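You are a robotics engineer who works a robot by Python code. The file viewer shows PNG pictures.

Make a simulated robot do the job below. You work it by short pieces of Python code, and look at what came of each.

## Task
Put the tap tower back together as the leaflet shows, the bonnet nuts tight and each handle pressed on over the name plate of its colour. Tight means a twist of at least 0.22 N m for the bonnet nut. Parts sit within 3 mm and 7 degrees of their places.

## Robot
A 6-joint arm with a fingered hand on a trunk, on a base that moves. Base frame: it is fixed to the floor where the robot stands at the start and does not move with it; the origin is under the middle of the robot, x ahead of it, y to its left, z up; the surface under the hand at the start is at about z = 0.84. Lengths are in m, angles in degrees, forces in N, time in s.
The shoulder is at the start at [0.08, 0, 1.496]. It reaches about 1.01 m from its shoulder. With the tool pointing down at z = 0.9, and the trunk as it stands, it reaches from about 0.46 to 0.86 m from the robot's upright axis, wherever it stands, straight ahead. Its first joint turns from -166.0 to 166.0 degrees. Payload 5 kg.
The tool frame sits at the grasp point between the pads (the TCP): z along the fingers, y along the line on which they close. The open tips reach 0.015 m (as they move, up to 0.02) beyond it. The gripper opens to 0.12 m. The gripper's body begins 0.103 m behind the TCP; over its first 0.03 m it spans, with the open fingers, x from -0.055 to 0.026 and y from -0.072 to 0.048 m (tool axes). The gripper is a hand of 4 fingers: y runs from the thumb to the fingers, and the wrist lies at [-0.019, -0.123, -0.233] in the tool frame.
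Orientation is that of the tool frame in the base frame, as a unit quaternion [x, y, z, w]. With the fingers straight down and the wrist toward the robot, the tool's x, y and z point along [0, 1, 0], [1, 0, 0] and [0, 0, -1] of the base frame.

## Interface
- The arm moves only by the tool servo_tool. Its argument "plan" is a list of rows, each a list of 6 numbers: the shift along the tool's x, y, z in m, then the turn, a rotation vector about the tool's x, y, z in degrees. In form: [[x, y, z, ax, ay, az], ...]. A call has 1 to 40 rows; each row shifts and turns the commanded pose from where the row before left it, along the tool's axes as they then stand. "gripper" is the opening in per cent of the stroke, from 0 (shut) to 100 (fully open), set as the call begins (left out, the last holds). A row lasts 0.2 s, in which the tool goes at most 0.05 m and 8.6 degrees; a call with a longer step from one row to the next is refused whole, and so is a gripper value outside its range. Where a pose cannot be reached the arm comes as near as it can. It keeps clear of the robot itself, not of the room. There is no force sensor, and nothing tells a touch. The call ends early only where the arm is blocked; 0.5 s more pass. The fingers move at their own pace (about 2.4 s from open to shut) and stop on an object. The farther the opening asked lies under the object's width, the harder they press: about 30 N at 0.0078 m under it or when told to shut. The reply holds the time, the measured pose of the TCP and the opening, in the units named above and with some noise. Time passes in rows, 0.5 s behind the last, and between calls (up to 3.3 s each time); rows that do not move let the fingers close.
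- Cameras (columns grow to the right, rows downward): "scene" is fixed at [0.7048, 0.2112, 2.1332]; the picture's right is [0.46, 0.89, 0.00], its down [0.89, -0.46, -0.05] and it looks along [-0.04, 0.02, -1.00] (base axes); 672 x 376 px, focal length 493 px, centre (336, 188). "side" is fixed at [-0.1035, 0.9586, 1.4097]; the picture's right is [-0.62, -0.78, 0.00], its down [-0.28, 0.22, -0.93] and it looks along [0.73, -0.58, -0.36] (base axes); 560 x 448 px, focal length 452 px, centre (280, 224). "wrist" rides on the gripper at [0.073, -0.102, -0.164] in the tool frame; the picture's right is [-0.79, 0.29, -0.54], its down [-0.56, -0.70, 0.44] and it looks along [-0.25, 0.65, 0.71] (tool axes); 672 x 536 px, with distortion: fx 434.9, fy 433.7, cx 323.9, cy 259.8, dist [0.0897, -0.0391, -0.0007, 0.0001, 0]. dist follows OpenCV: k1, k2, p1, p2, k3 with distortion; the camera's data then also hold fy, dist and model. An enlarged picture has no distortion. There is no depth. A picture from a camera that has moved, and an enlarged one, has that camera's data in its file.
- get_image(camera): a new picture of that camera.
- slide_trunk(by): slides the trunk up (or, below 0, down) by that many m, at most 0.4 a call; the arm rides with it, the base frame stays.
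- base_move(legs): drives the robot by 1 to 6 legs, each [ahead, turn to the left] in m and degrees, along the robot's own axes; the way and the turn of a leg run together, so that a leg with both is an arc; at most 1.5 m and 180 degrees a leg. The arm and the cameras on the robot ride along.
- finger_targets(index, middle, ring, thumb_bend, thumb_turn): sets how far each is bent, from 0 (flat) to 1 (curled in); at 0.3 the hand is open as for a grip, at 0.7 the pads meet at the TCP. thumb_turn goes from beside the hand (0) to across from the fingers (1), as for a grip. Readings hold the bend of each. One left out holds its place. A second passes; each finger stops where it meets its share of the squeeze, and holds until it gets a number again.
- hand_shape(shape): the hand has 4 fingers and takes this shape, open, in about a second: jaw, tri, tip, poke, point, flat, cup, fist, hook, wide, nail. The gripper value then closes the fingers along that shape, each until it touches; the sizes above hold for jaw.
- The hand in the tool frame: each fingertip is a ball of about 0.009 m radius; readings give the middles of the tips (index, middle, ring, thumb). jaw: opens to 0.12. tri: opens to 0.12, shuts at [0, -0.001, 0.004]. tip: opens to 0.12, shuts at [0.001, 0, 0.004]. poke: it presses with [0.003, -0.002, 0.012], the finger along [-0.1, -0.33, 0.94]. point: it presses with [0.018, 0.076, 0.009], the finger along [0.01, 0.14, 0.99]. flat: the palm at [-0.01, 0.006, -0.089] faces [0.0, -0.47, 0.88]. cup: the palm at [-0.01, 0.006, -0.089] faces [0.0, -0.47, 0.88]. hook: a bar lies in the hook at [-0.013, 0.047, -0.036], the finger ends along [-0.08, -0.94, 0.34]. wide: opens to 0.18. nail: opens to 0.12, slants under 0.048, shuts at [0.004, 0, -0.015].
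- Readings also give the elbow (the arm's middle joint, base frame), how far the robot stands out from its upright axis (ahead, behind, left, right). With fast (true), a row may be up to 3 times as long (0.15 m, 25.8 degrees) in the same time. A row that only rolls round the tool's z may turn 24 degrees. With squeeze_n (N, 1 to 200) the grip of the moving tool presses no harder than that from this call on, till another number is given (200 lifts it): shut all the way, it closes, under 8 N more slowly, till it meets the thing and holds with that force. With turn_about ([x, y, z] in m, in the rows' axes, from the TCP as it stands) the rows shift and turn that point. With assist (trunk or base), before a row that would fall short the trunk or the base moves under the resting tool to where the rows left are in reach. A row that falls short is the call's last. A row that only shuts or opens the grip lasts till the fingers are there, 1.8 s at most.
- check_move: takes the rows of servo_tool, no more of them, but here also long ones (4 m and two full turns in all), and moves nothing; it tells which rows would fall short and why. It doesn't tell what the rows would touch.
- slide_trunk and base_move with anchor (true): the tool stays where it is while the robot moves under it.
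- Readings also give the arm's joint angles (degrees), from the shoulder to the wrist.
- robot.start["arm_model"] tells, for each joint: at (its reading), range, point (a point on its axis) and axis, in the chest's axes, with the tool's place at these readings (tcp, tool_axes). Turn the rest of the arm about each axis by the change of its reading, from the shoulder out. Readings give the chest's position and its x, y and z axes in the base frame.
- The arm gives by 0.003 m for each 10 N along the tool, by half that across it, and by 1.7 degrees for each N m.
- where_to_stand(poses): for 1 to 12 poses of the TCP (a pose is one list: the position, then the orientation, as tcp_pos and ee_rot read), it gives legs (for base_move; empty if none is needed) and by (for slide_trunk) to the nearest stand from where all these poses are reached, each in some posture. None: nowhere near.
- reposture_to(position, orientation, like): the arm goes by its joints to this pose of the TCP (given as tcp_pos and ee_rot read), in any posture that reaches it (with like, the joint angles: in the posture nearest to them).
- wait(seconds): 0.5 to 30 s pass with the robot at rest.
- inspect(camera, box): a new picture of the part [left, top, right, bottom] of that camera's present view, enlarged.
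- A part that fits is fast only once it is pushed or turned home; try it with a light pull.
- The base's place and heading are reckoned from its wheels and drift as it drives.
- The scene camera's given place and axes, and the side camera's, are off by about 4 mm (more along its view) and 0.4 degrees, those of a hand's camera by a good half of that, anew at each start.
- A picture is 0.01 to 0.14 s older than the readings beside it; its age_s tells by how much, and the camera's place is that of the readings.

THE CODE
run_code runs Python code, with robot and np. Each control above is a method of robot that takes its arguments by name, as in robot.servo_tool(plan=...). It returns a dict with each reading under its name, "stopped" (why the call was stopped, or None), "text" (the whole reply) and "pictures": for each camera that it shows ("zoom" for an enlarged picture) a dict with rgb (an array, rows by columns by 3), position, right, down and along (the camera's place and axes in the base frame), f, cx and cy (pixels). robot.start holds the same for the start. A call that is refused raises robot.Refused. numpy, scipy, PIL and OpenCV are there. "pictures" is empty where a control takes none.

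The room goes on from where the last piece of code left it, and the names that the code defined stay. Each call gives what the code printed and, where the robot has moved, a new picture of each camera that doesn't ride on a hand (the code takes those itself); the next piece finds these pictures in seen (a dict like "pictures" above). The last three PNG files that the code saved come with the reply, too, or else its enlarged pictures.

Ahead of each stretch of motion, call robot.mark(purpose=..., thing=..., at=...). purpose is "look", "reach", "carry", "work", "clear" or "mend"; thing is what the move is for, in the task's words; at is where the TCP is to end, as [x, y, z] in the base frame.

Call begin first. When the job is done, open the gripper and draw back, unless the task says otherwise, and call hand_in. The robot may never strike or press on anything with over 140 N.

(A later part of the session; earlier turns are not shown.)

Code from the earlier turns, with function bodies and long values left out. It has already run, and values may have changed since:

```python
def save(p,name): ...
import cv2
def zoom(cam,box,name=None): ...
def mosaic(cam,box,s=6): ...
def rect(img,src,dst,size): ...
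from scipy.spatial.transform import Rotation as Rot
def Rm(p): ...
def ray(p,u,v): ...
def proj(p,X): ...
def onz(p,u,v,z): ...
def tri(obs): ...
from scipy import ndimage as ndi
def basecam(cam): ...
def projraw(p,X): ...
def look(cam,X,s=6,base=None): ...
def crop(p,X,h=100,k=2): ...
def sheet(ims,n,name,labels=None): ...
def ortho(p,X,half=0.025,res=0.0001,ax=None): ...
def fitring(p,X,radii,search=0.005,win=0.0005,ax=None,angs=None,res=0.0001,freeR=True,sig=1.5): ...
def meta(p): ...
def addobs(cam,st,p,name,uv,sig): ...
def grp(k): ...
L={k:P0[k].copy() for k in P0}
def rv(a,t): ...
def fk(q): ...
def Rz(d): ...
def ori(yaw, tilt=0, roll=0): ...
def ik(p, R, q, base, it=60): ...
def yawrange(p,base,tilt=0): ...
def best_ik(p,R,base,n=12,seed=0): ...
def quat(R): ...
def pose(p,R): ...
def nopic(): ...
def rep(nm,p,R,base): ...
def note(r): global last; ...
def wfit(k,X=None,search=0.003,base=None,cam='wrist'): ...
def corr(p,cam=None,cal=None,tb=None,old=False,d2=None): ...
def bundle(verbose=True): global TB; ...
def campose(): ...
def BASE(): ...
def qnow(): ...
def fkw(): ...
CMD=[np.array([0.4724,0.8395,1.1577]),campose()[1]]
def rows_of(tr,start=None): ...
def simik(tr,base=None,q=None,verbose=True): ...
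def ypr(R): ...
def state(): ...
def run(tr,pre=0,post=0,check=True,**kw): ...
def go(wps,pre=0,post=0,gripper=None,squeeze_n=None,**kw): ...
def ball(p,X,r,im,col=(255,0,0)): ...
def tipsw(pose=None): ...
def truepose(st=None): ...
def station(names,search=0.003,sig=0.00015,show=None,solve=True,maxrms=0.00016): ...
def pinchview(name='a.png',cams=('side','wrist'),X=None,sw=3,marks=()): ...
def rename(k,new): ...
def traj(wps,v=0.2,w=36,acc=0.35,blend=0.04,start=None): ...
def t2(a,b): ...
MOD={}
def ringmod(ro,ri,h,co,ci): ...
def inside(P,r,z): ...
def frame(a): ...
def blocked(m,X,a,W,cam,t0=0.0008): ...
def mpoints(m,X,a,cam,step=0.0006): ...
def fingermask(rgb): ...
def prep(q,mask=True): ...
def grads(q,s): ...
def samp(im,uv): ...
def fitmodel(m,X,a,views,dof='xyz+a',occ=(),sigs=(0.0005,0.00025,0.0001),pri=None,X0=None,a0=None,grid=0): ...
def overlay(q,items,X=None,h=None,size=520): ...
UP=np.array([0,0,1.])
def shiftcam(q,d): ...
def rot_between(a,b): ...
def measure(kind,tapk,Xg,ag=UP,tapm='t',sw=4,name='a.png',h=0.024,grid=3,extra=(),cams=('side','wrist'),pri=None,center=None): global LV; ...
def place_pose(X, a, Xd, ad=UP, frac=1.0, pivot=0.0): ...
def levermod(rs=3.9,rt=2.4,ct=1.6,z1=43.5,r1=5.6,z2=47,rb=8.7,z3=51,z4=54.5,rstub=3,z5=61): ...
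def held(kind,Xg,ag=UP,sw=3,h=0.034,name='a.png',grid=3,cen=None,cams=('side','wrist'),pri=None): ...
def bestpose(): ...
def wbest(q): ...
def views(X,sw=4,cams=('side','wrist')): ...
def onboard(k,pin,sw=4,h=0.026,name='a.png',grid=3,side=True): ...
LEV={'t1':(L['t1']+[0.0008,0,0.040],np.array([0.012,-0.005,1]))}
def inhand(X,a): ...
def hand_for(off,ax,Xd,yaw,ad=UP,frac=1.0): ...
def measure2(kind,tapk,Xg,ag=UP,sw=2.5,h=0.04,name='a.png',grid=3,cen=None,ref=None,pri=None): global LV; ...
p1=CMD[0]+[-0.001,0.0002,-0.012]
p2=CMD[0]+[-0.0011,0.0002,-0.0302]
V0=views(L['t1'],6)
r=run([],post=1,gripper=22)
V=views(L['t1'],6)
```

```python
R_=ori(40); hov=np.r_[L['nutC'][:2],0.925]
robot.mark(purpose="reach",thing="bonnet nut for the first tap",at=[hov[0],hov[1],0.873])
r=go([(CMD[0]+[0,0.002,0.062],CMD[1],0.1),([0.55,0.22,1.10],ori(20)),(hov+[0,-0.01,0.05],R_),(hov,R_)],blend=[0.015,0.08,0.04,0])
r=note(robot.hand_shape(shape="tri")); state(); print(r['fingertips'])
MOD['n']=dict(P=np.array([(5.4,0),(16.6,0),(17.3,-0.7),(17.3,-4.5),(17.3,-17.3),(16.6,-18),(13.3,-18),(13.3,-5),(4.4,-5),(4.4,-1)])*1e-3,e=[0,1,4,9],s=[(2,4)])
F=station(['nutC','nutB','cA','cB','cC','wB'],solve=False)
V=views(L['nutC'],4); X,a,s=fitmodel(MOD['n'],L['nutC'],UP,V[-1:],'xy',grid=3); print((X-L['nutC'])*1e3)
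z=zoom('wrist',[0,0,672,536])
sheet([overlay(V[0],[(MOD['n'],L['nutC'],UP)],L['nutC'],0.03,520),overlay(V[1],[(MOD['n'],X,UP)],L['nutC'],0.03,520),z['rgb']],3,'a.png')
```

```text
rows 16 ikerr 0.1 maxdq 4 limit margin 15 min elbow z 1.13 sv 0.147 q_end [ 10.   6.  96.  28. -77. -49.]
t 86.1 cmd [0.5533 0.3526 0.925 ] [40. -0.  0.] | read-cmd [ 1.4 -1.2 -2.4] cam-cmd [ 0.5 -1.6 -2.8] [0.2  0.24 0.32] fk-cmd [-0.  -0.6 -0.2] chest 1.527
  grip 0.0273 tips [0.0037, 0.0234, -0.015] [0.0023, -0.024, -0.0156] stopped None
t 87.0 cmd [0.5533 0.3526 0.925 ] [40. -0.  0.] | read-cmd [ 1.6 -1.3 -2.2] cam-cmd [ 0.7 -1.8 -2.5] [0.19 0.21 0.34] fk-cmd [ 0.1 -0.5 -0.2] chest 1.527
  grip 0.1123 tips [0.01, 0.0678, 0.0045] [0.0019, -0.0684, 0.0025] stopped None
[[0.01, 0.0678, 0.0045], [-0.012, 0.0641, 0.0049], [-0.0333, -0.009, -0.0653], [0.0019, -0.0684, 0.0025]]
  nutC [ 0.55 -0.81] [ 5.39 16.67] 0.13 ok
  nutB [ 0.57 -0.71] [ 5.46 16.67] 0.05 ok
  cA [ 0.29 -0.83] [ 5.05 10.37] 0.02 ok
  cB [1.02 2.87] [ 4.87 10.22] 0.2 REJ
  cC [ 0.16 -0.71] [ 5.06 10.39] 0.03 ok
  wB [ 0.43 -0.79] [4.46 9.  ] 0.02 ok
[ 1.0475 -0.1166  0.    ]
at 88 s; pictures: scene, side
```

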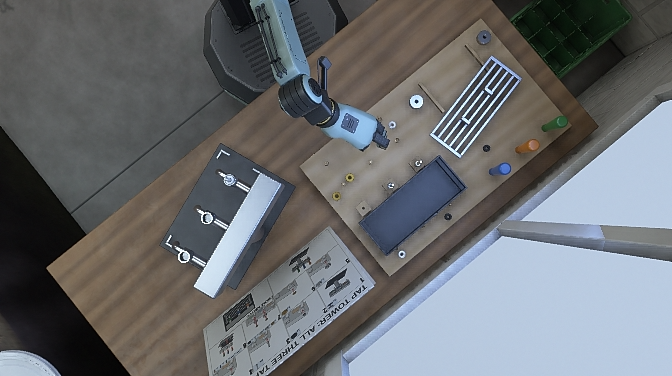

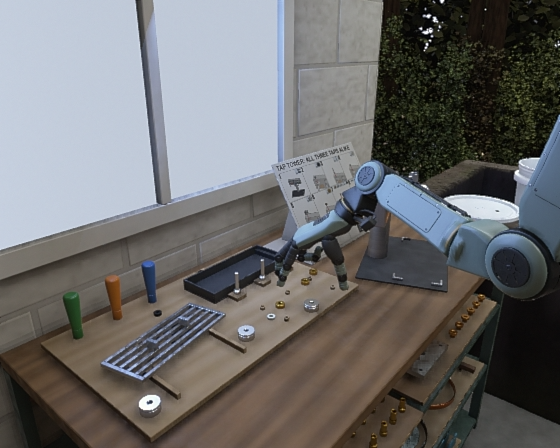

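```python
keep={k:L[k].copy() for k in('t1','t2','t3')}
bundle()
print({k:((L[k]-keep[k])*1e3).round(2) for k in keep})
for k in keep: L[k]=L[k]+[-0.00005,-0.0002,0.00045]
def levertop(tk,z=0.040,show='b.png',ref=None):
    Xt=L[tk]; X=Xt+[0,0,z]; V=views(Xt+[0,0,0.02],4,('scene','side'))
    mref,Xr=ref or (MOD['t'],Xt)
    for q in V:
        q['mask'][:]=False
        X_,a,s=fitmodel(mref,Xr,UP,[q],'img',occ=[(MOD['l'],X,UP)],grid=1); print(q['cam'],((X_-Xr)*1e3).round(2)); shiftcam(q,X_-Xr)
    X,a,s=fitmodel(MOD['l'],X,UP,V,'xyz+a',occ=[(mref,Xr,UP)],grid=1.5,pri=(0.003,0.05))
    print('lever',((X-Xt)*1e3).round(2),a.round(3),round(s,2))
    if show: sheet([overlay(q,[(mref,Xr,UP),(MOD['l'],X,a)],Xt+[0,0,0.02],0.03,450) for q in V],2,show)
    return X,a
LEV['t1']=levertop('t1')
V=views(L['nutC'],4); X,a,s=fitmodel(MOD['n'],L['nutC'],UP,V[-1:],'xy',grid=3); print((X-L['nutC'])*1e3)
sheet([overlay(V[0],[(MOD['n'],L['nutC'],UP)],L['nutC'],0.03,520),overlay(V[1],[(MOD['n'],X,UP)],L['nutC'],0.03,520)],2,'a.png')
```

```text
scene [ 1.06  3.43 -0.2 ] [-0.049  0.088  0.297] sd [2.22 2.39 2.95]
side [-0.41  0.04  5.21] [-0.166 -0.109  0.036] sd [2.09 2.05 2.75]
wrist [-0.98  0.51 -4.51] [-0.066  0.022 -0.052] sd [1.53 1.37 2.04]
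TB [ 2.187   2.4448 -1.9018] rms 0.32 sd xy [1.83 1.6 ] z 2.22
  st 3 [ 0.29 -0.19  0.12] [-0.004 -0.007 -0.001]
  st 4 [-0.56  0.23 -0.31] [0.007 0.016 0.011]
  st 6 [0.13 0.05 0.03] [ 0.001 -0.004  0.001]
  st 7 [-0.18  0.14  0.  ] [-0.01  -0.012  0.008]
{'t1': array([ 0.79,  0.  , -0.87]), 't2': array([ 0.83, -0.01, -0.87]), 't3': array([ 0.87, -0.03, -0.87])}
scene [0.15 0.4  0.  ]
side [-0.17  0.03 -0.38]
lever [ 0.48 -0.01 40.68] [0.005 0.006 1.   ] 1.93
[0.6946 0.5493 0.    ]
at 92 s; pictures: b.png, a.png
```

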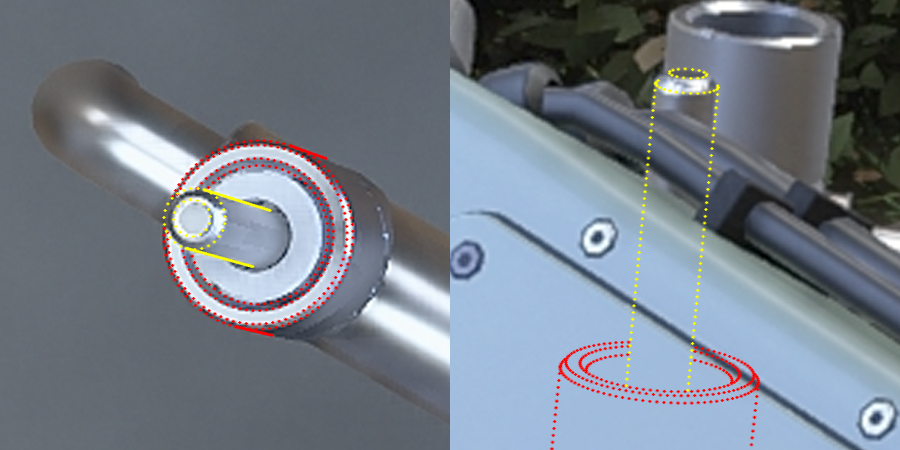

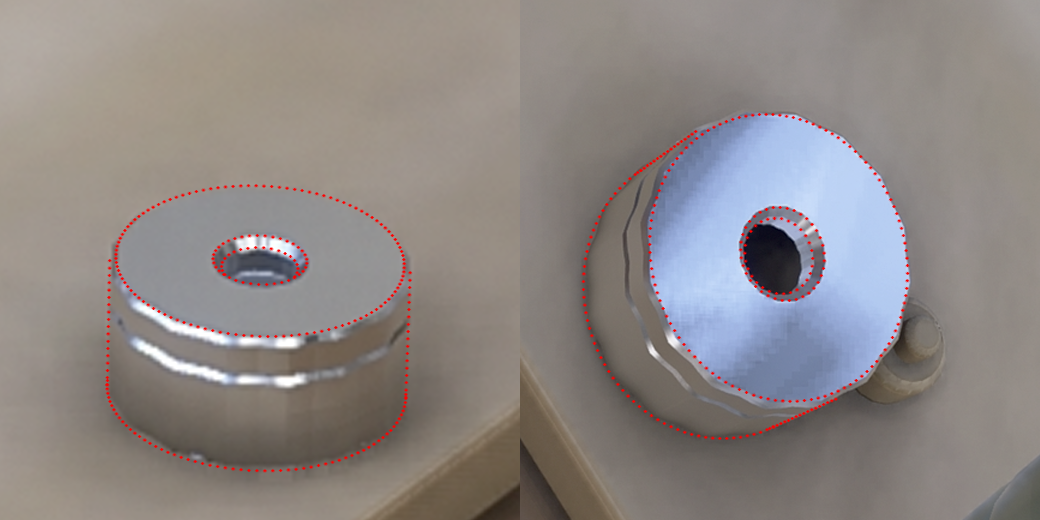

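```python
PINT=np.array([0.0,-0.002,0.004])
p,R=bestpose(); dtr=p-CMD[0]; print(dtr*1e3)
tgt=np.r_[(X-CMD[1]@PINT-dtr)[:2],0.8740]
r=go([(tgt+[0,0,0.022],CMD[1],0.025),(tgt,CMD[1],0.04)],blend=0.005,gripper=42); print(r['fingertips'],r['chest axes'])
e=onboard('nutC',PINT,h=0.04,sw=3)
```

```text
[ 0.7281 -1.1349 -1.5125]
rows 9 ikerr 0.1 maxdq 1 limit margin 38 min elbow z 1.13 sv 0.135 q_end [  9.   6.  88.  29. -69. -53.]
t 96.2 cmd [0.5555 0.3555 0.874 ] [40. -0.  0.] | read-cmd [ 1.3  0.7 -0.7] cam-cmd [ 1.6 -0.4 -1.8] [0.14 0.15 0.34] fk-cmd [ 1.9 -0.2  1.2] chest 1.527
  grip 0.0514 tips [0.0113, 0.035, 0.0051] [-0.0006, -0.0339, 0.0031] stopped None
[[0.0113, 0.035, 0.0051], [-0.0109, 0.0348, 0.0041], [-0.0332, -0.009, -0.0656], [-0.0006, -0.0339, 0.0031]] [[0.9999, 0.011, -0.0001], [-0.011, 0.9999, 0.0], [0.0001, 0.0, 1.0]]
nutC seen-L [1.06 1.06 0.  ] part-pinch [-0.54 -0.64  3.73] tool [-0.12 -0.82 -3.74] score 0.89 true-cmd [ 1.6  0.  -0.3]
at 96 s; pictures: scene, side, a.png
```

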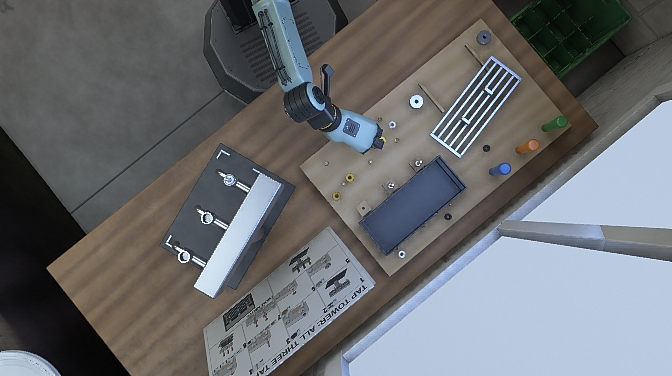

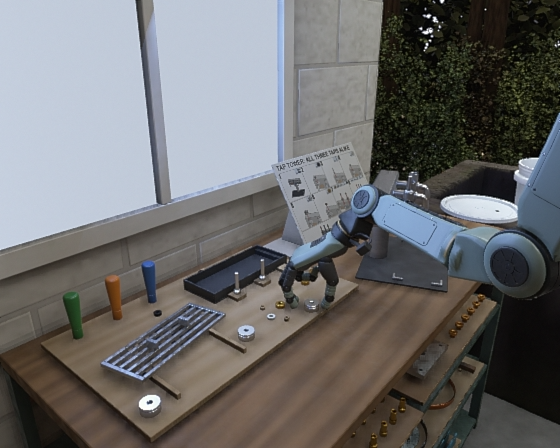

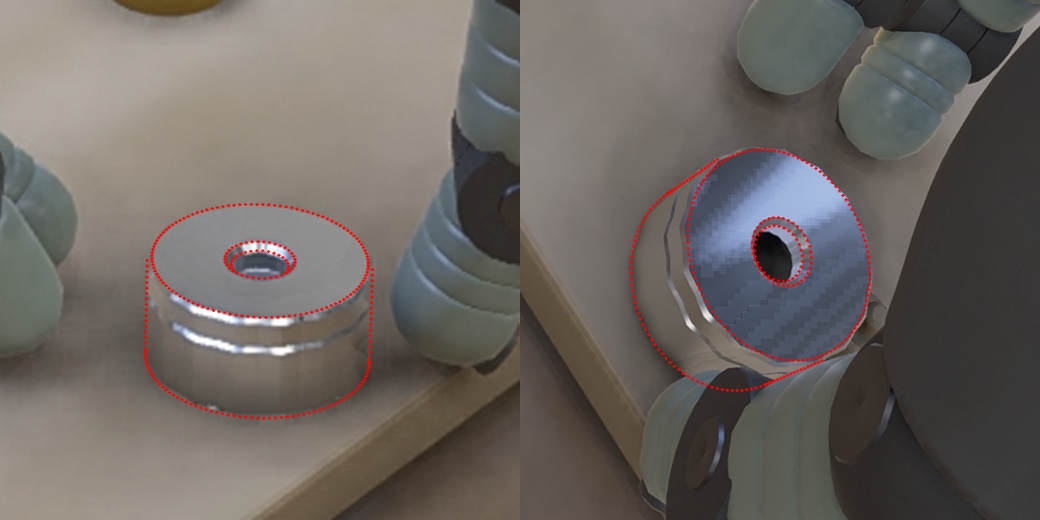

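```python
r=run([(CMD[0]+[-0.0003,-0.0003,-0.0015],CMD[1])],post=1,gripper=0,squeeze_n=15); print(r['fingertips'],r['chest axes'])
robot.mark(purpose="carry",thing="bonnet nut for the first tap",at=[0.546,0.043,1.085])
r=go([(CMD[0]+[0,0,0.035],CMD[1])],v=0.06); print(r['fingertips'])
p,R=bestpose(); Xn,An=held('n',p+R@[0,-0.002,-0.002],h=0.036,sw=3)
```

```text
rows 1 ikerr 0.0 maxdq 1 limit margin 46 min elbow z 1.13 sv 0.135 q_end [  9.   6.  87.  29. -69. -53.]
t 97.0 cmd [0.5552 0.3552 0.8725] [40. -0.  0.] | read-cmd [ 1.1 -0.1 -0.7] cam-cmd [ 0.6 -0.4 -1.5] [0.2  0.06 0.41] fk-cmd [ 0.3 -0.7  1.1] chest 1.527
  grip 0.038 tips [0.0106, 0.0265, 0.0052] [0.0002, -0.0297, 0.0031] stopped None
[[0.0106, 0.0265, 0.0052], [-0.0109, 0.0245, 0.0043], [-0.0332, -0.009, -0.0656], [0.0002, -0.0297, 0.0031]] [[0.9999, 0.011, 0.0], [-0.011, 0.9999, 0.0], [0.0, 0.0, 1.0]]
rows 4 ikerr 0.1 maxdq 2 limit margin 41 min elbow z 1.13 sv 0.136 q_end [  9.   6.  93.  28. -74. -50.]
t 98.3 cmd [0.5552 0.3552 0.9075] [40. -0.  0.] | read-cmd [ 0.  -1.8 -1.3] cam-cmd [ 0.6 -0.2 -0.9] [0.11 0.02 0.43] fk-cmd [ 0.6 -0.4  0.2] chest 1.527
  grip 0.0249 tips [0.0126, 0.0206, 0.0055] [0.0, -0.025, 0.0031] stopped None
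[[0.0126, 0.0206, 0.0055], [-0.0126, 0.0182, 0.0043], [-0.0331, -0.008, -0.0738], [0.0, -0.025, 0.0031]]
held [0.5561 0.3564 0.9067] d [ 2.   3.2 -2.3] axis [-0.019  0.06   0.998] tilt 3.6 tool [ 0.0009  0.0011 -0.0001] score 1.65
at 98 s; pictures: scene, side, a.png
```

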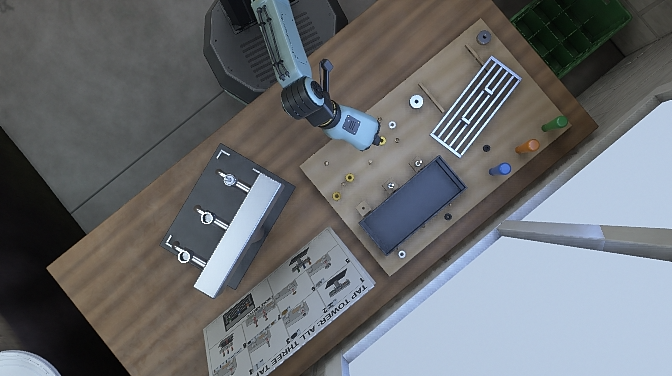

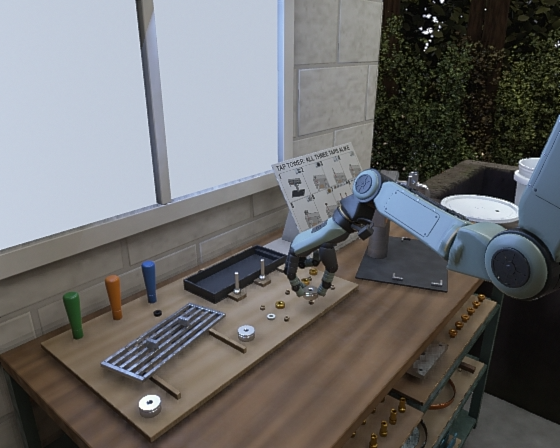

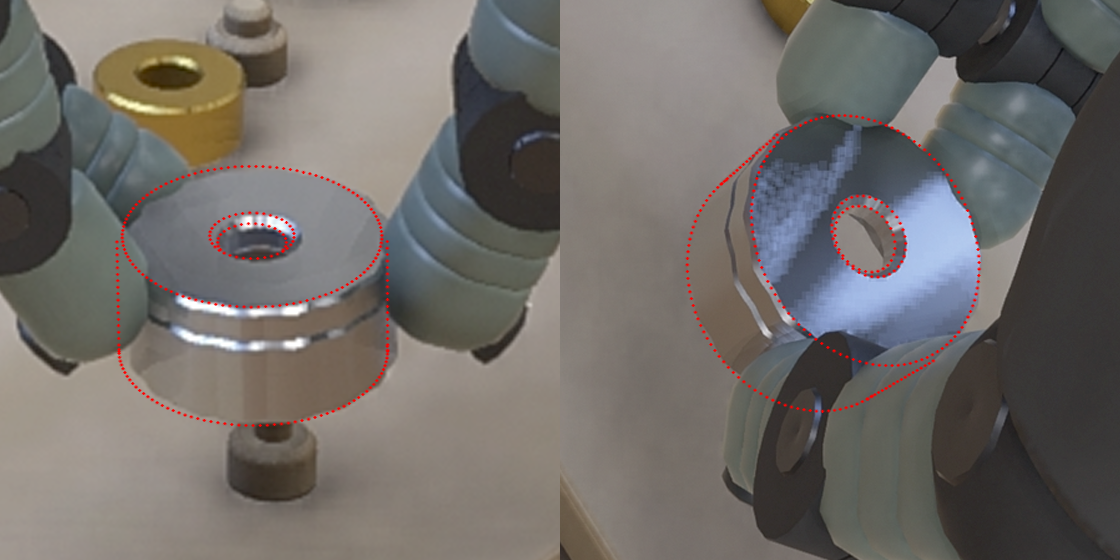

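```python
print([ (dz,yawrange(L['t1']+[0,0,dz],BASE())[0]) for dz in(0.003,0.03,0.065,0.08)])
off,ax=inhand(Xn,An); ax=(ax+np.array([0,0,-1.]))/2; ax/=np.linalg.norm(ax)
Xd=LEV['t1'][0]+[0,0,0.025]; tgt,R_=hand_for(off,ax,Xd,32); tgt=tgt-[0.001,0,-0.001]; print(ypr(R_))
r=go([([0.553,0.34,1.01],CMD[1]),([0.56,0.17,1.152],R_),(tgt+[0,0,0.011],R_,0.15),(tgt,R_,0.05)],blend=[0.06,0.06,0.01,0],acc=0.25)
Xn,An,Xl,Al=measure2('n','t1',Xd,sw=2,h=0.055,cen=L['t1']+[0,0,0.032])
```

```text
[(0.003, [-110, 60]), (0.03, [-105, 50]), (0.065, [-95, 40]), (0.08, [-90, 35])]
[31.989   0.7291  1.7322]
rows 16 ikerr 0.1 maxdq 6 limit margin 2 min elbow z 1.13 sv 0.145 q_end [  44.   32.   95.   40. -112.  -55.]
t 102.0 cmd [0.5442 0.0396 1.1429] [32.   0.7  1.7] | read-cmd [ 2.2 -1.  -0. ] cam-cmd [ 2.2 -1.4  1.2] [0.11 0.11 0.3 ] fk-cmd [1.3 0.3 1.8] chest 1.527
  grip 0.0249 tips [0.0126, 0.0206, 0.0055] [0.0, -0.025, 0.0031] stopped None
shifts [array([-0.12, -0.21,  0.1 ]), array([2.09, 0.53, 2.12])]
lever top [ 0.65  0.31 40.83] [0.01  0.002 1.   ] 2.3
part top-tap [-1.56 -1.34 67.33] bottom-levertop [-2.15 -1.9   8.5 ] axis [-0.004  0.014  1.   ] tilt 0.8 score 2.21
at 102 s; pictures: scene, side, a.png
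```

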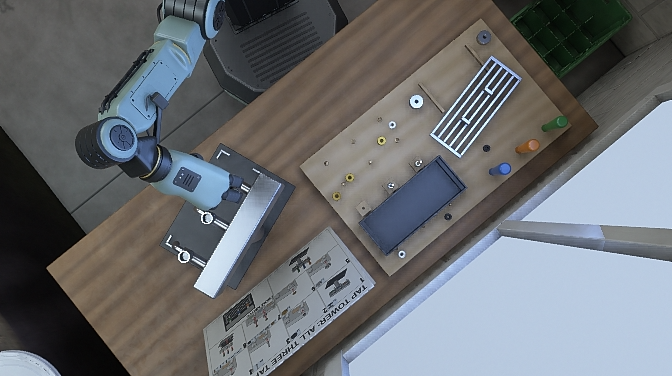

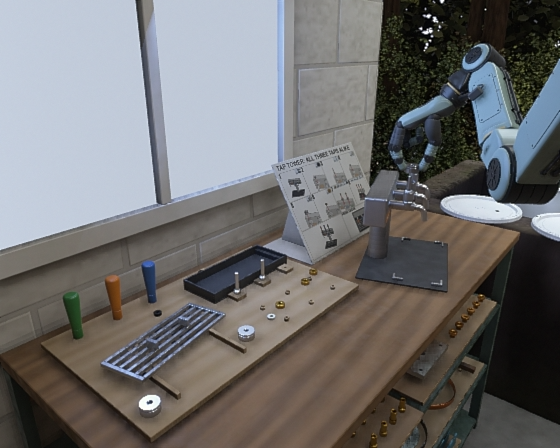

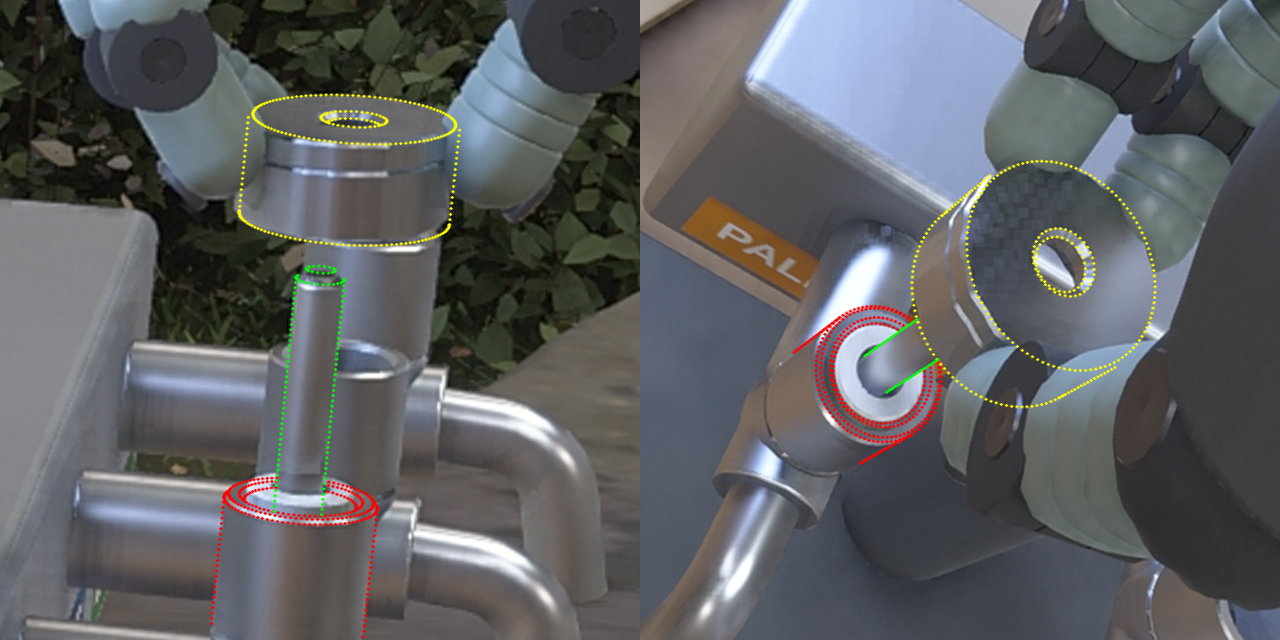

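```python
LEV['t1']=(Xl,Al)
p1=place_pose(Xn,An,Xl+[-0.0002,-0.0001,0.012]); p2=place_pose(Xn,An,Xl+[-0.0002,-0.0001,-0.001])
r=go([(p1[0],p1[1],0.03),(p2[0],p2[1],0.015)],blend=0.003,w=12); print(r['chest axes'])
Xn,An,Xl,Al=measure2('n','t1',Xl+[0,0,0],sw=2.5,h=0.04,cen=L['t1']+[0,0,0.02])
```

```text
rows 8 ikerr 0.0 maxdq 1 limit margin 4 min elbow z 1.20 sv 0.158 q_end [  44.   30.   92.   40. -109.  -57.]
t 104.0 cmd [0.5462 0.0412 1.1154] [32.   1.   2.5] | read-cmd [ 2.2 -1.8 -0.8] cam-cmd [ 1.1 -1.  -1.4] [0.06 0.1  0.22] fk-cmd [ 1.2 -0.7  0.7] chest 1.527
  grip 0.0265 tips [0.0112, 0.0213, 0.004] [0.001, -0.0253, 0.0037] stopped None
[[0.9999, 0.011, 0.0], [-0.011, 0.9999, 0.0002], [0.0, -0.0002, 1.0]]
shifts [array([-0.12, -0.25,  0.16]), array([1.53, 0.77, 1.63])]
lever top [-0.05 -0.69 40.44] [-0.002  0.104  0.995] 1.87
part top-tap [ 1.22 -0.69 38.26] bottom-levertop [  1.3   -0.06 -20.18] axis [-0.002  0.003  1.   ] tilt 0.2 score 1.8
at 104 s; pictures: scene, side, a.png
```

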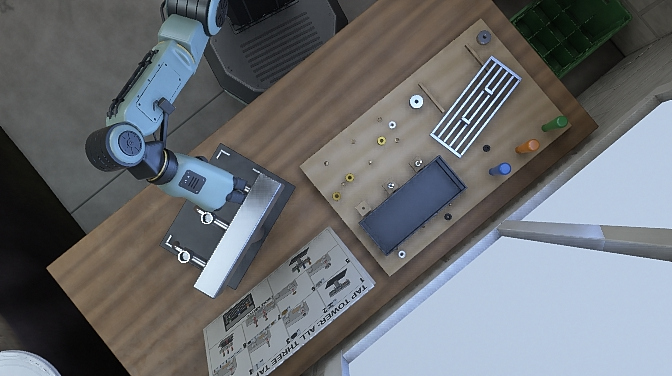

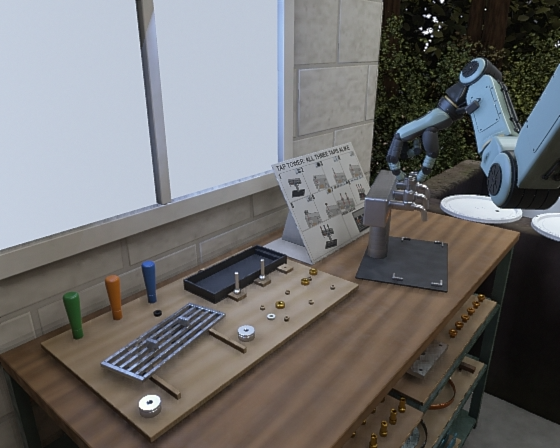

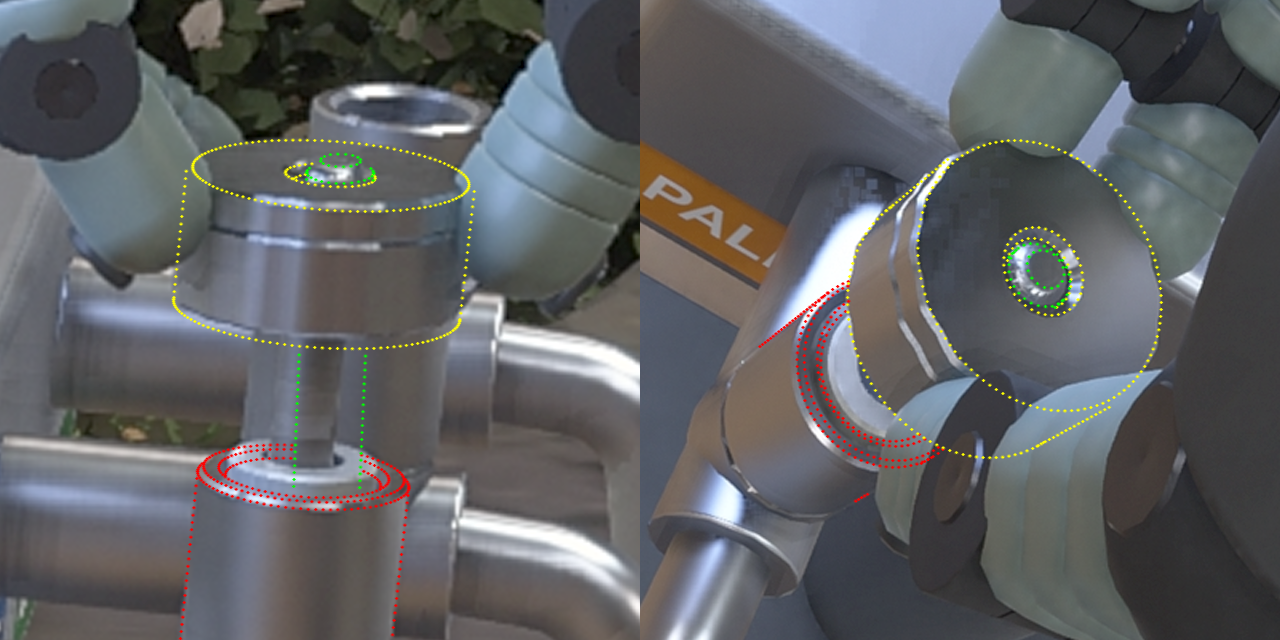

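```python
MOD['n']['P'][4,1]=-0.0165; MOD['n']['P'][5:7,1]=-0.0172
def nutmeas(tk,ztop,name='a.png',cams=('side','wrist'),h=0.032,a=UP,dxy=(0,0),show=True):
    Xt=L[tk]; Xg=Xt+[dxy[0],dxy[1],ztop]; V=views(Xt+[0,0,0.004],3,cams)
    for q in V:
        if q['cam']=='side': shiftcam(q,SIDESH[tk])
        elif q['cam']=='wrist':
            X,_,s=fitmodel(MOD['t'],Xt,UP,[q],'img',occ=[(MOD['n'],Xg,a)],grid=0,sigs=(0.0006,0.0003,0.0001),pri=(0.0008,1)) if 0 else (Xt+WSH,0,0); shiftcam(q,X-Xt)
    X,a,s=fitmodel(MOD['n'],Xg,a,V,'xyz+a',grid=2.25,occ=[(MOD['l'],Xt+[0,0,0.04],UP)])
    Xs,_,s2=fitmodel(MOD['n'],X,a,V[:1],'img',occ=[(MOD['l'],Xt+[0,0,0.04],UP)])
    # height and lateral place from the side view alone, taking the nut to be on the tap's axis in depth
    o,d=ray(V[0],*proj(V[0],Xs)); t=((Xt-o)[:2]@d[:2])/(d[:2]@d[:2]); Y=o+d*t-Xt
    print('nut top',((X-Xt)*1e3).round(2),'axis',a.round(3),'score',round(s,2),'| side only',(Y*1e3).round(2))
    if show: sheet([overlay(q,[(MOD['t'],Xt,UP),(MOD['n'],X,a)],Xt+[0,0,0.004],h,520) for q in V],len(V),name)
    return X,a,Y
SIDESH={'t1':np.array([-0.12,-0.23,0.13])*1e-3}; WSH=np.array([1.5,0.6,1.6])*1e-3
p1=CMD[0]+[-0.0009,0.0008,-0.012]; p2=CMD[0]+[-0.0009,0.0008,-0.0245]
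r=go([(p1,CMD[1],0.025),(p2,CMD[1],0.012)],blend=0.003); print(r['chest axes'],r['fingertips'])
Xn,An,Y=nutmeas('t1',0.014)
```

```text
rows 8 ikerr 0.0 maxdq 1 limit margin 7 min elbow z 1.19 sv 0.156 q_end [  44.   29.   90.   39. -106.  -59.]
t 106.0 cmd [0.5453 0.042  1.0909] [32.   1.   2.5] | read-cmd [ 0.9 -1.4 -1.3] cam-cmd [ 1.8 -0.5 -1.6] [0.04 0.01 0.2 ] fk-cmd [ 1.3 -0.9  0. ] chest 1.527
  grip 0.0265 tips [0.0112, 0.0213, 0.004] [-0.0006, -0.0247, 0.0028] stopped None
[[0.9999, 0.011, -0.0001], [-0.011, 0.9999, 0.0002], [0.0001, -0.0002, 1.0]] [[0.0112, 0.0213, 0.004], [-0.0112, 0.0192, 0.0045], [-0.0322, -0.0046, -0.0768], [-0.0006, -0.0247, 0.0028]]
nut top [-0.12  0.27 14.17] axis [ 0.021 -0.033  0.999] score 1.59 | side only [ 0.64  0.45 14.19]
at 106 s; pictures: scene, side, a.png
```

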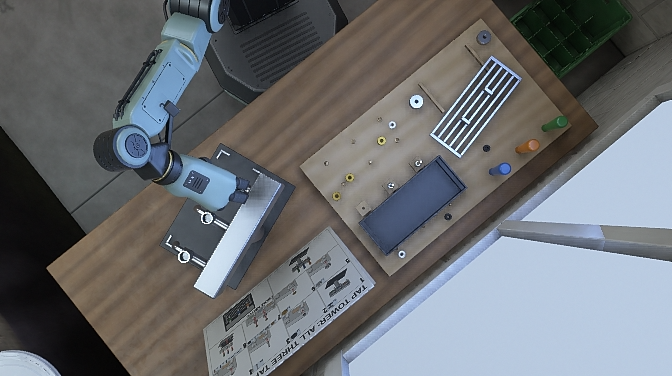

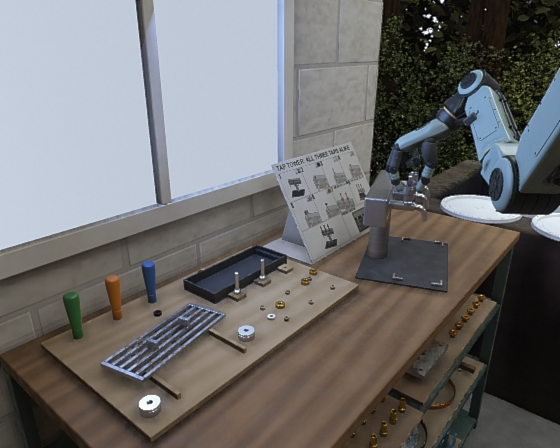

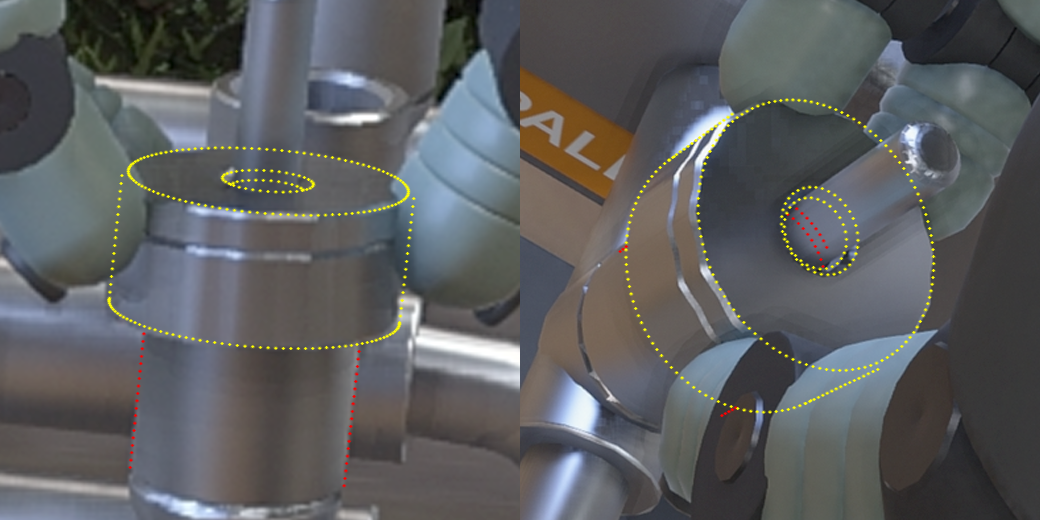

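```python
r=go([(CMD[0]+[-0.0003,-0.0002,-0.004],CMD[1])],v=0.008); print(r['chest axes'],r['fingertips'])
Xn,An,Y=nutmeas('t1',0.0115)
```

```text
rows 3 ikerr 0.0 maxdq 0 limit margin 9 min elbow z 1.19 sv 0.155 q_end [  44.   29.   90.   39. -106.  -59.]
t 106.8 cmd [0.545  0.0418 1.0869] [32.   1.   2.5] | read-cmd [ 1.7 -1.3 -0.4] cam-cmd [ 3.1 -1.2 -0.8] [-0.04 -0.03  0.25] fk-cmd [ 0.7 -1.7 -1.2] chest 1.5251
  grip 0.0272 tips [0.0117, 0.0204, 0.004] [-0.0006, -0.0247, 0.0028] stopped None
[[0.9999, 0.0109, 0.0005], [-0.0109, 0.9999, -0.0001], [-0.0005, 0.0001, 1.0]] [[0.0117, 0.0204, 0.004], [-0.0112, 0.0192, 0.0045], [-0.0322, -0.0046, -0.0768], [-0.0006, -0.0247, 0.0028]]
nut top [-2.01  2.62 12.18] axis [-0.002 -0.015  1.   ] score 1.33 | side only [ 0.02  0.01 11.27]
at 107 s; pictures: scene, side, a.png
```

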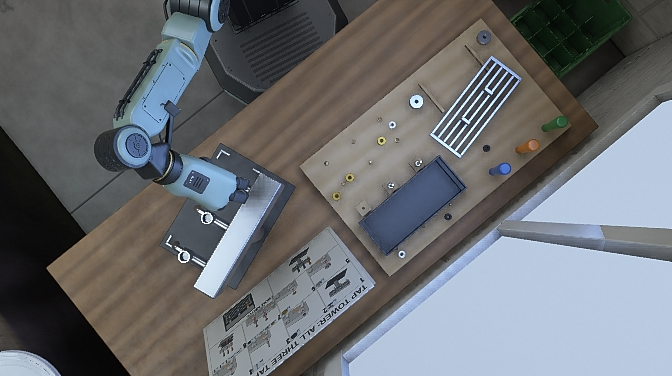

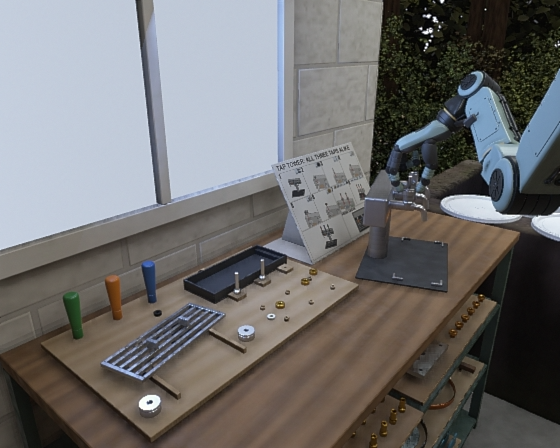

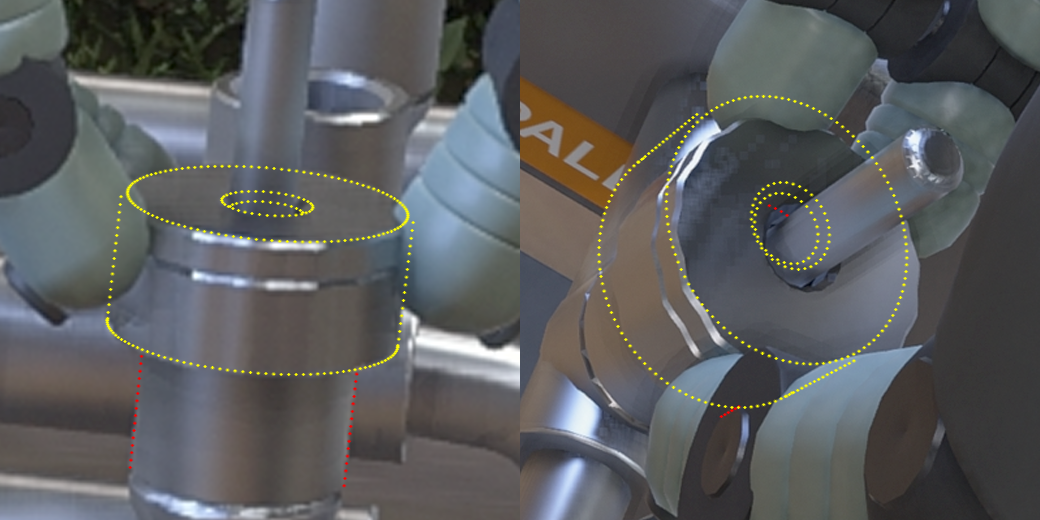

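```python
def arc(c,ang,dz=0,w=38,start=None,dxy=(0,0)):
    p0,R0=start or CMD; n=int(np.ceil(abs(ang)/(w*0.2)))+2
    wt=np.ones(n); wt[0]=wt[-1]=0.35; wt[1]=wt[-2]=0.75; s=np.cumsum(wt)/wt.sum()
    return [(c+Rz(ang*t)@(p0-c)+np.array([dxy[0],dxy[1],dz])*t,Rz(ang*t)@R0) for t in s]
NOFF=np.array([0.001,-0.0003,0.004])
def twist():
    p,R=bestpose(); return np.degrees(Rot.from_matrix(R@CMD[1].T).as_rotvec())
robot.mark(purpose="work",thing="bonnet nut of the first tap",at=list(CMD[0]))
print('twist before',twist())
c=CMD[0]+CMD[1]@NOFF
r=run(arc(c,-62,-0.0005)); print(r['chest axes'],r['fingertips'],'twist',twist())
Xn,An,Y=nutmeas('t1',0.011,cams=('side','wrist'))
```

```text
twist before [ 0.0219 -0.0078  0.2004]
rows 11 ikerr 0.0 maxdq 7 limit margin 10 min elbow z 1.14 sv 0.158 q_end [ 35.  15. 112.   5. -89.  -2.]
t 109.2 cmd [0.5438 0.0415 1.0864] [-30.    1.    2.5] | read-cmd [ 1.5 -1.4  0.7] cam-cmd [ 1.  -1.8  0.4] [ 0.04 -0.25  0.14] fk-cmd [ 0.6 -1.4 -0.6] chest 1.525
  grip 0.0266 tips [0.0117, 0.0204, 0.004] [-0.0006, -0.0247, 0.0028] stopped None
[[0.9999, 0.0109, 0.0005], [-0.0109, 0.9999, -0.0001], [-0.0005, 0.0001, 1.0]] [[0.0117, 0.0204, 0.004], [-0.0112, 0.0192, 0.0045], [-0.0322, -0.0046, -0.0768], [-0.0006, -0.0247, 0.0028]] twist [-0.0178 -0.3039  0.1454]
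nut top [-2.02 -1.33 10.89] axis [-0.001  0.     1.   ] score 1.29 | side only [ 0.14  0.1  11.15]
at 109 s; pictures: scene, side, a.png
```

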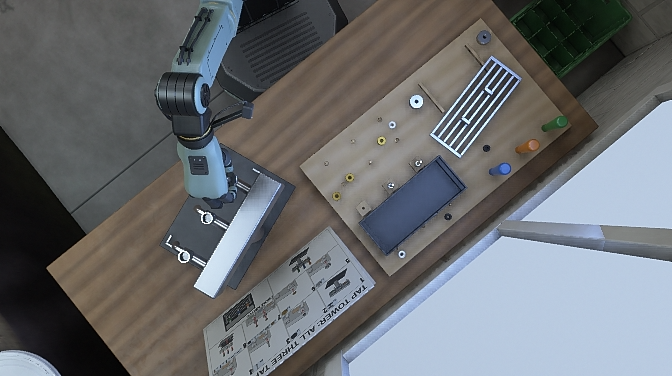

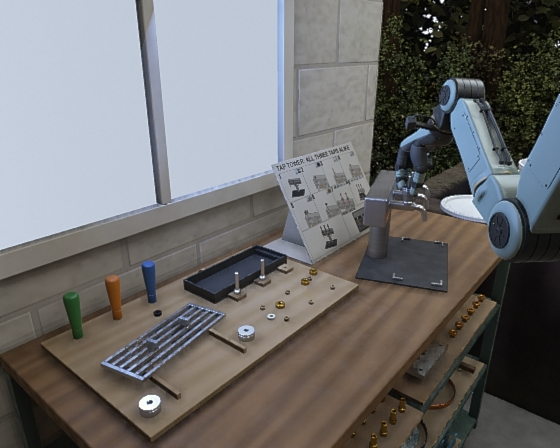

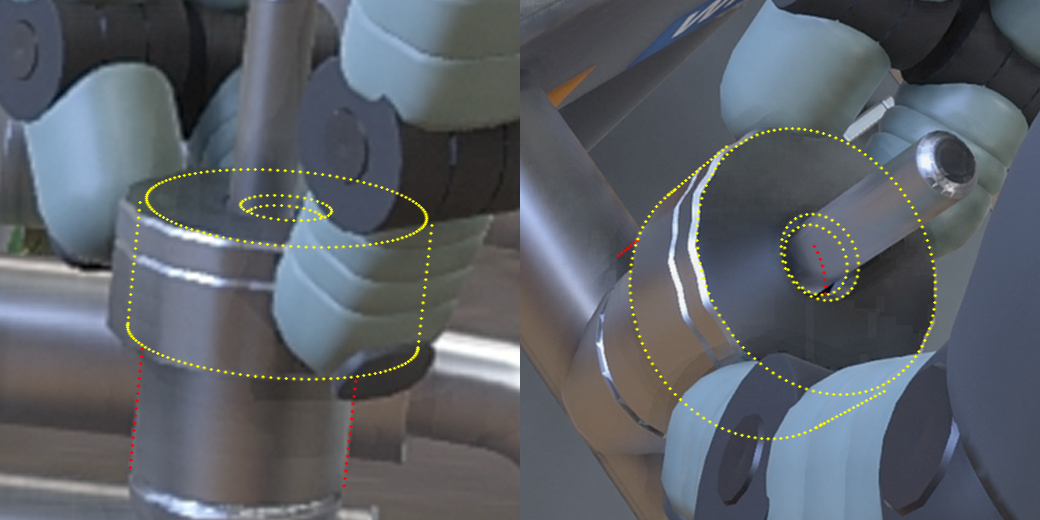

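```python
def nutheight(tk,ref=None,name=None):
    Xt=L[tk]; q=views(Xt+[0,0,0.004],3,('side',))[0]; shiftcam(q,SIDESH[tk]); d=q['position']-Xt; ph=np.arctan2(d[1],d[0])
    th=ph+np.radians(np.arange(-80,80.1,1)); z=np.arange(0.022,-0.022,-0.0001)
    W=Xt+np.stack(np.broadcast_arrays(0.0172*np.cos(th)[None],0.0172*np.sin(th)[None],z[:,None]),-1)
    uv=proj(q,W).astype(np.float32)-0.5; im=cv2.remap(q['rgb'],uv[...,0],uv[...,1],cv2.INTER_CUBIC)
    m=cv2.remap(q['mask'].astype(np.uint8),uv[...,0],uv[...,1],cv2.INTER_NEAREST)>0
    g=im.astype(float).mean(2); ridge=ndi.gaussian_filter(g,(2.5,1))-ndi.gaussian_filter(g,(8,1)); ridge[m]=np.nan
    sel=(np.abs(np.degrees(th-ph))<62)&(m[60:330].mean(0)<0.15)
    pr=np.nanmean(ridge[:,sel],1) if sel.any() else np.zeros(len(z)); pr=np.nan_to_num(pr)
    pk=[i for i in range(2,len(z)-2) if pr[i]>pr[i-1] and pr[i]>=pr[i+1] and pr[i]>2.5]
    print('ridges z(mm)',[(round(float(z[i]*1e3),2),round(float(pr[i]),1)) for i in pk],'cols',int(sel.sum()))
    return cv2.resize(im,None,fx=1.5,fy=1,interpolation=cv2.INTER_LINEAR)
NH=[nutheight('t1')]
r=run(arc(c+[0,0,-0.0005],-68,-0.0005)); print(r['chest axes'],r['fingertips'],'twist',twist())
NH.append(nutheight('t1')); sheet(NH,len(NH),'a.png')
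```

```text
ridges z(mm) [(10.8, 21.9), (5.8, 18.3), (-5.5, 3.5)] cols 67
rows 11 ikerr 0.0 maxdq 8 limit margin 7 min elbow z 1.14 sv 0.165 q_end [  18.   23.  100.  -39. -108.   64.]
t 111.6 cmd [0.543  0.0426 1.0859] [-98.    1.    2.5] | read-cmd [ 0.4 -2.1  0.2] cam-cmd [ 0.9 -2.3  0.7] [-0.35 -0.36  0.13] fk-cmd [ 0.5 -0.7 -1.2] chest 1.5251
  grip 0.0266 tips [0.0107, 0.0198, 0.005] [-0.0006, -0.0247, 0.0028] stopped None
[[0.9999, 0.011, 0.0008], [-0.011, 0.9999, -0.0004], [-0.0008, 0.0004, 1.0]] [[0.0107, 0.0198, 0.005], [-0.011, 0.02, 0.0039], [-0.0322, -0.0046, -0.0768], [-0.0006, -0.0247, 0.0028]] twist [-0.3484 -0.3459  0.2175]
ridges z(mm) [(10.5, 13.5), (5.5, 12.5)] cols 23
at 112 s; pictures: scene, side, a.png
```

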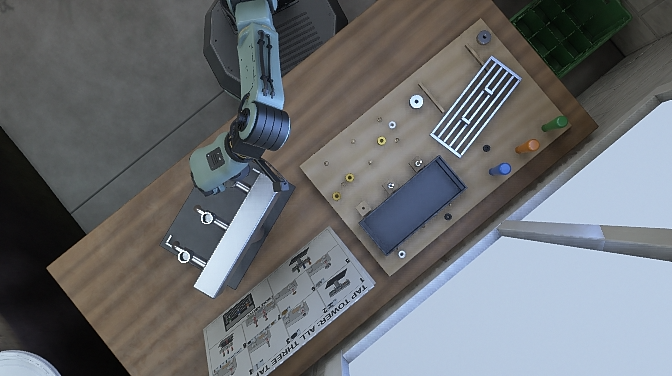

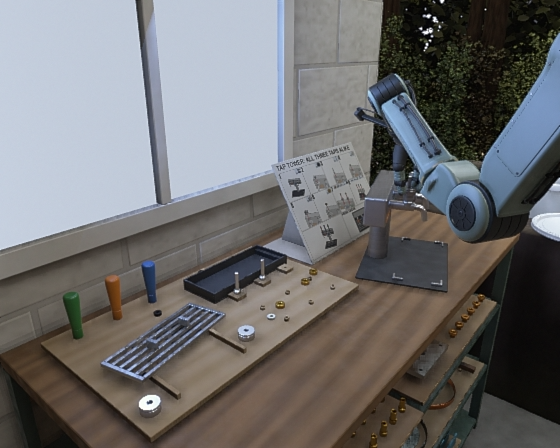

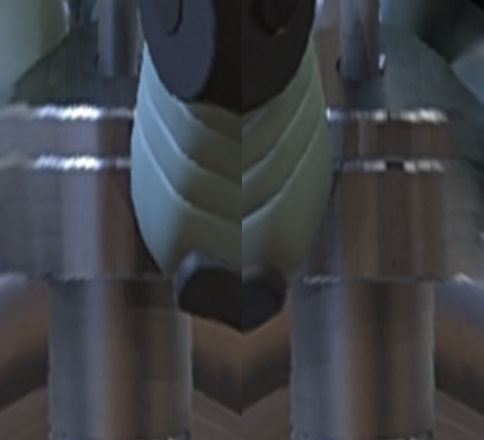

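```python
def swing(c,yaw,z=None,w=38):
    # go round the axis through c to an upright hand at the given yaw (tool point NOFF stays on the axis)
    p0,R0=CMD; a0=ypr(R0); n=int(np.ceil(abs(yaw-a0[0])/(w*0.2)))+2; c0=p0+R0@NOFF; c1=np.r_[c[:2],c0[2] if z is None else z]
    wt=np.ones(n); wt[0]=wt[-1]=0.35; wt[1]=wt[-2]=0.75; s=np.cumsum(wt)/wt.sum(); out=[]
    for t in s:
        R=ori(*(a0+(np.array([yaw,0,0])-a0)*t)); out.append((c0+(c1-c0)*t-R@NOFF,R))
    return out
CN=(CMD[0]+CMD[1]@NOFF); print(CN,L['t1'])
def cycle(tk,y0,y1,dz,sq=15,op=35,z=None):
    r=run(swing(CN,y0,z),pre=1,gripper=op); tw0=twist(); NH.append(nutheight(tk))
    r=run(swing(CN,y1,(CMD[0]+CMD[1]@NOFF)[2]+dz),pre=1,gripper=0,squeeze_n=sq); print(r['chest axes'][0],r['fingertips'][:2],'twist',tw0.round(2),twist().round(2))
    NH.append(nutheight(tk))
NH=[]
cycle('t1',48,-100,-0.0006); sheet(NH,len(NH),'a.png')
```

```text
[0.5442 0.0427 1.082 ] [0.5455 0.0415 1.076 ]
rows 22 ikerr 0.0 maxdq 7 limit margin 4 min elbow z 1.14 sv 0.145 q_end [  43.   32.   84.   40. -111.  -74.]
t 117.4 cmd [0.5451 0.0422 1.086 ] [48. -0.  0.] | read-cmd [ 3.   1.  -1.6] cam-cmd [ 2.3  0.6 -1.7] [ 0.31 -0.04  0.1 ] fk-cmd [ 2.9 -0.4 -2.2] chest 1.5249
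  grip 0.0436 tips [0.0118, 0.0297, 0.0045] [-0.0003, -0.0311, 0.003] stopped None
ridges z(mm) [(10.5, 17.3), (5.4, 13.2), (-5.7, 2.5)] cols 114
rows 22 ikerr 0.0 maxdq 7 limit margin 4 min elbow z 1.14 sv 0.149 q_end [  18.   24.   98.  -40. -111.   64.]
t 123.3 cmd [0.5431 0.0425 1.0854] [-100.   -0.    0.] | read-cmd [ 0.5 -2.  -2.5] cam-cmd [-0.1 -3.1 -2.4] [-0.21  0.01 -0.21] fk-cmd [ 0.8  0.1 -2. ] chest 1.5249
  grip 0.0268 tips [0.0109, 0.0205, 0.0048] [-0.0003, -0.025, 0.0027] stopped None
[0.9999, 0.0109, 0.0001] [[0.0109, 0.0205, 0.0048], [-0.0123, 0.0181, 0.0035]] twist [ 0.27 -0.06  0.12] [-0.21  0.02 -0.16]
ridges z(mm) [(9.9, 20.0), (4.9, 13.8), (-6.0, 3.8)] cols 32
at 123 s; pictures: scene, side, a.png
```

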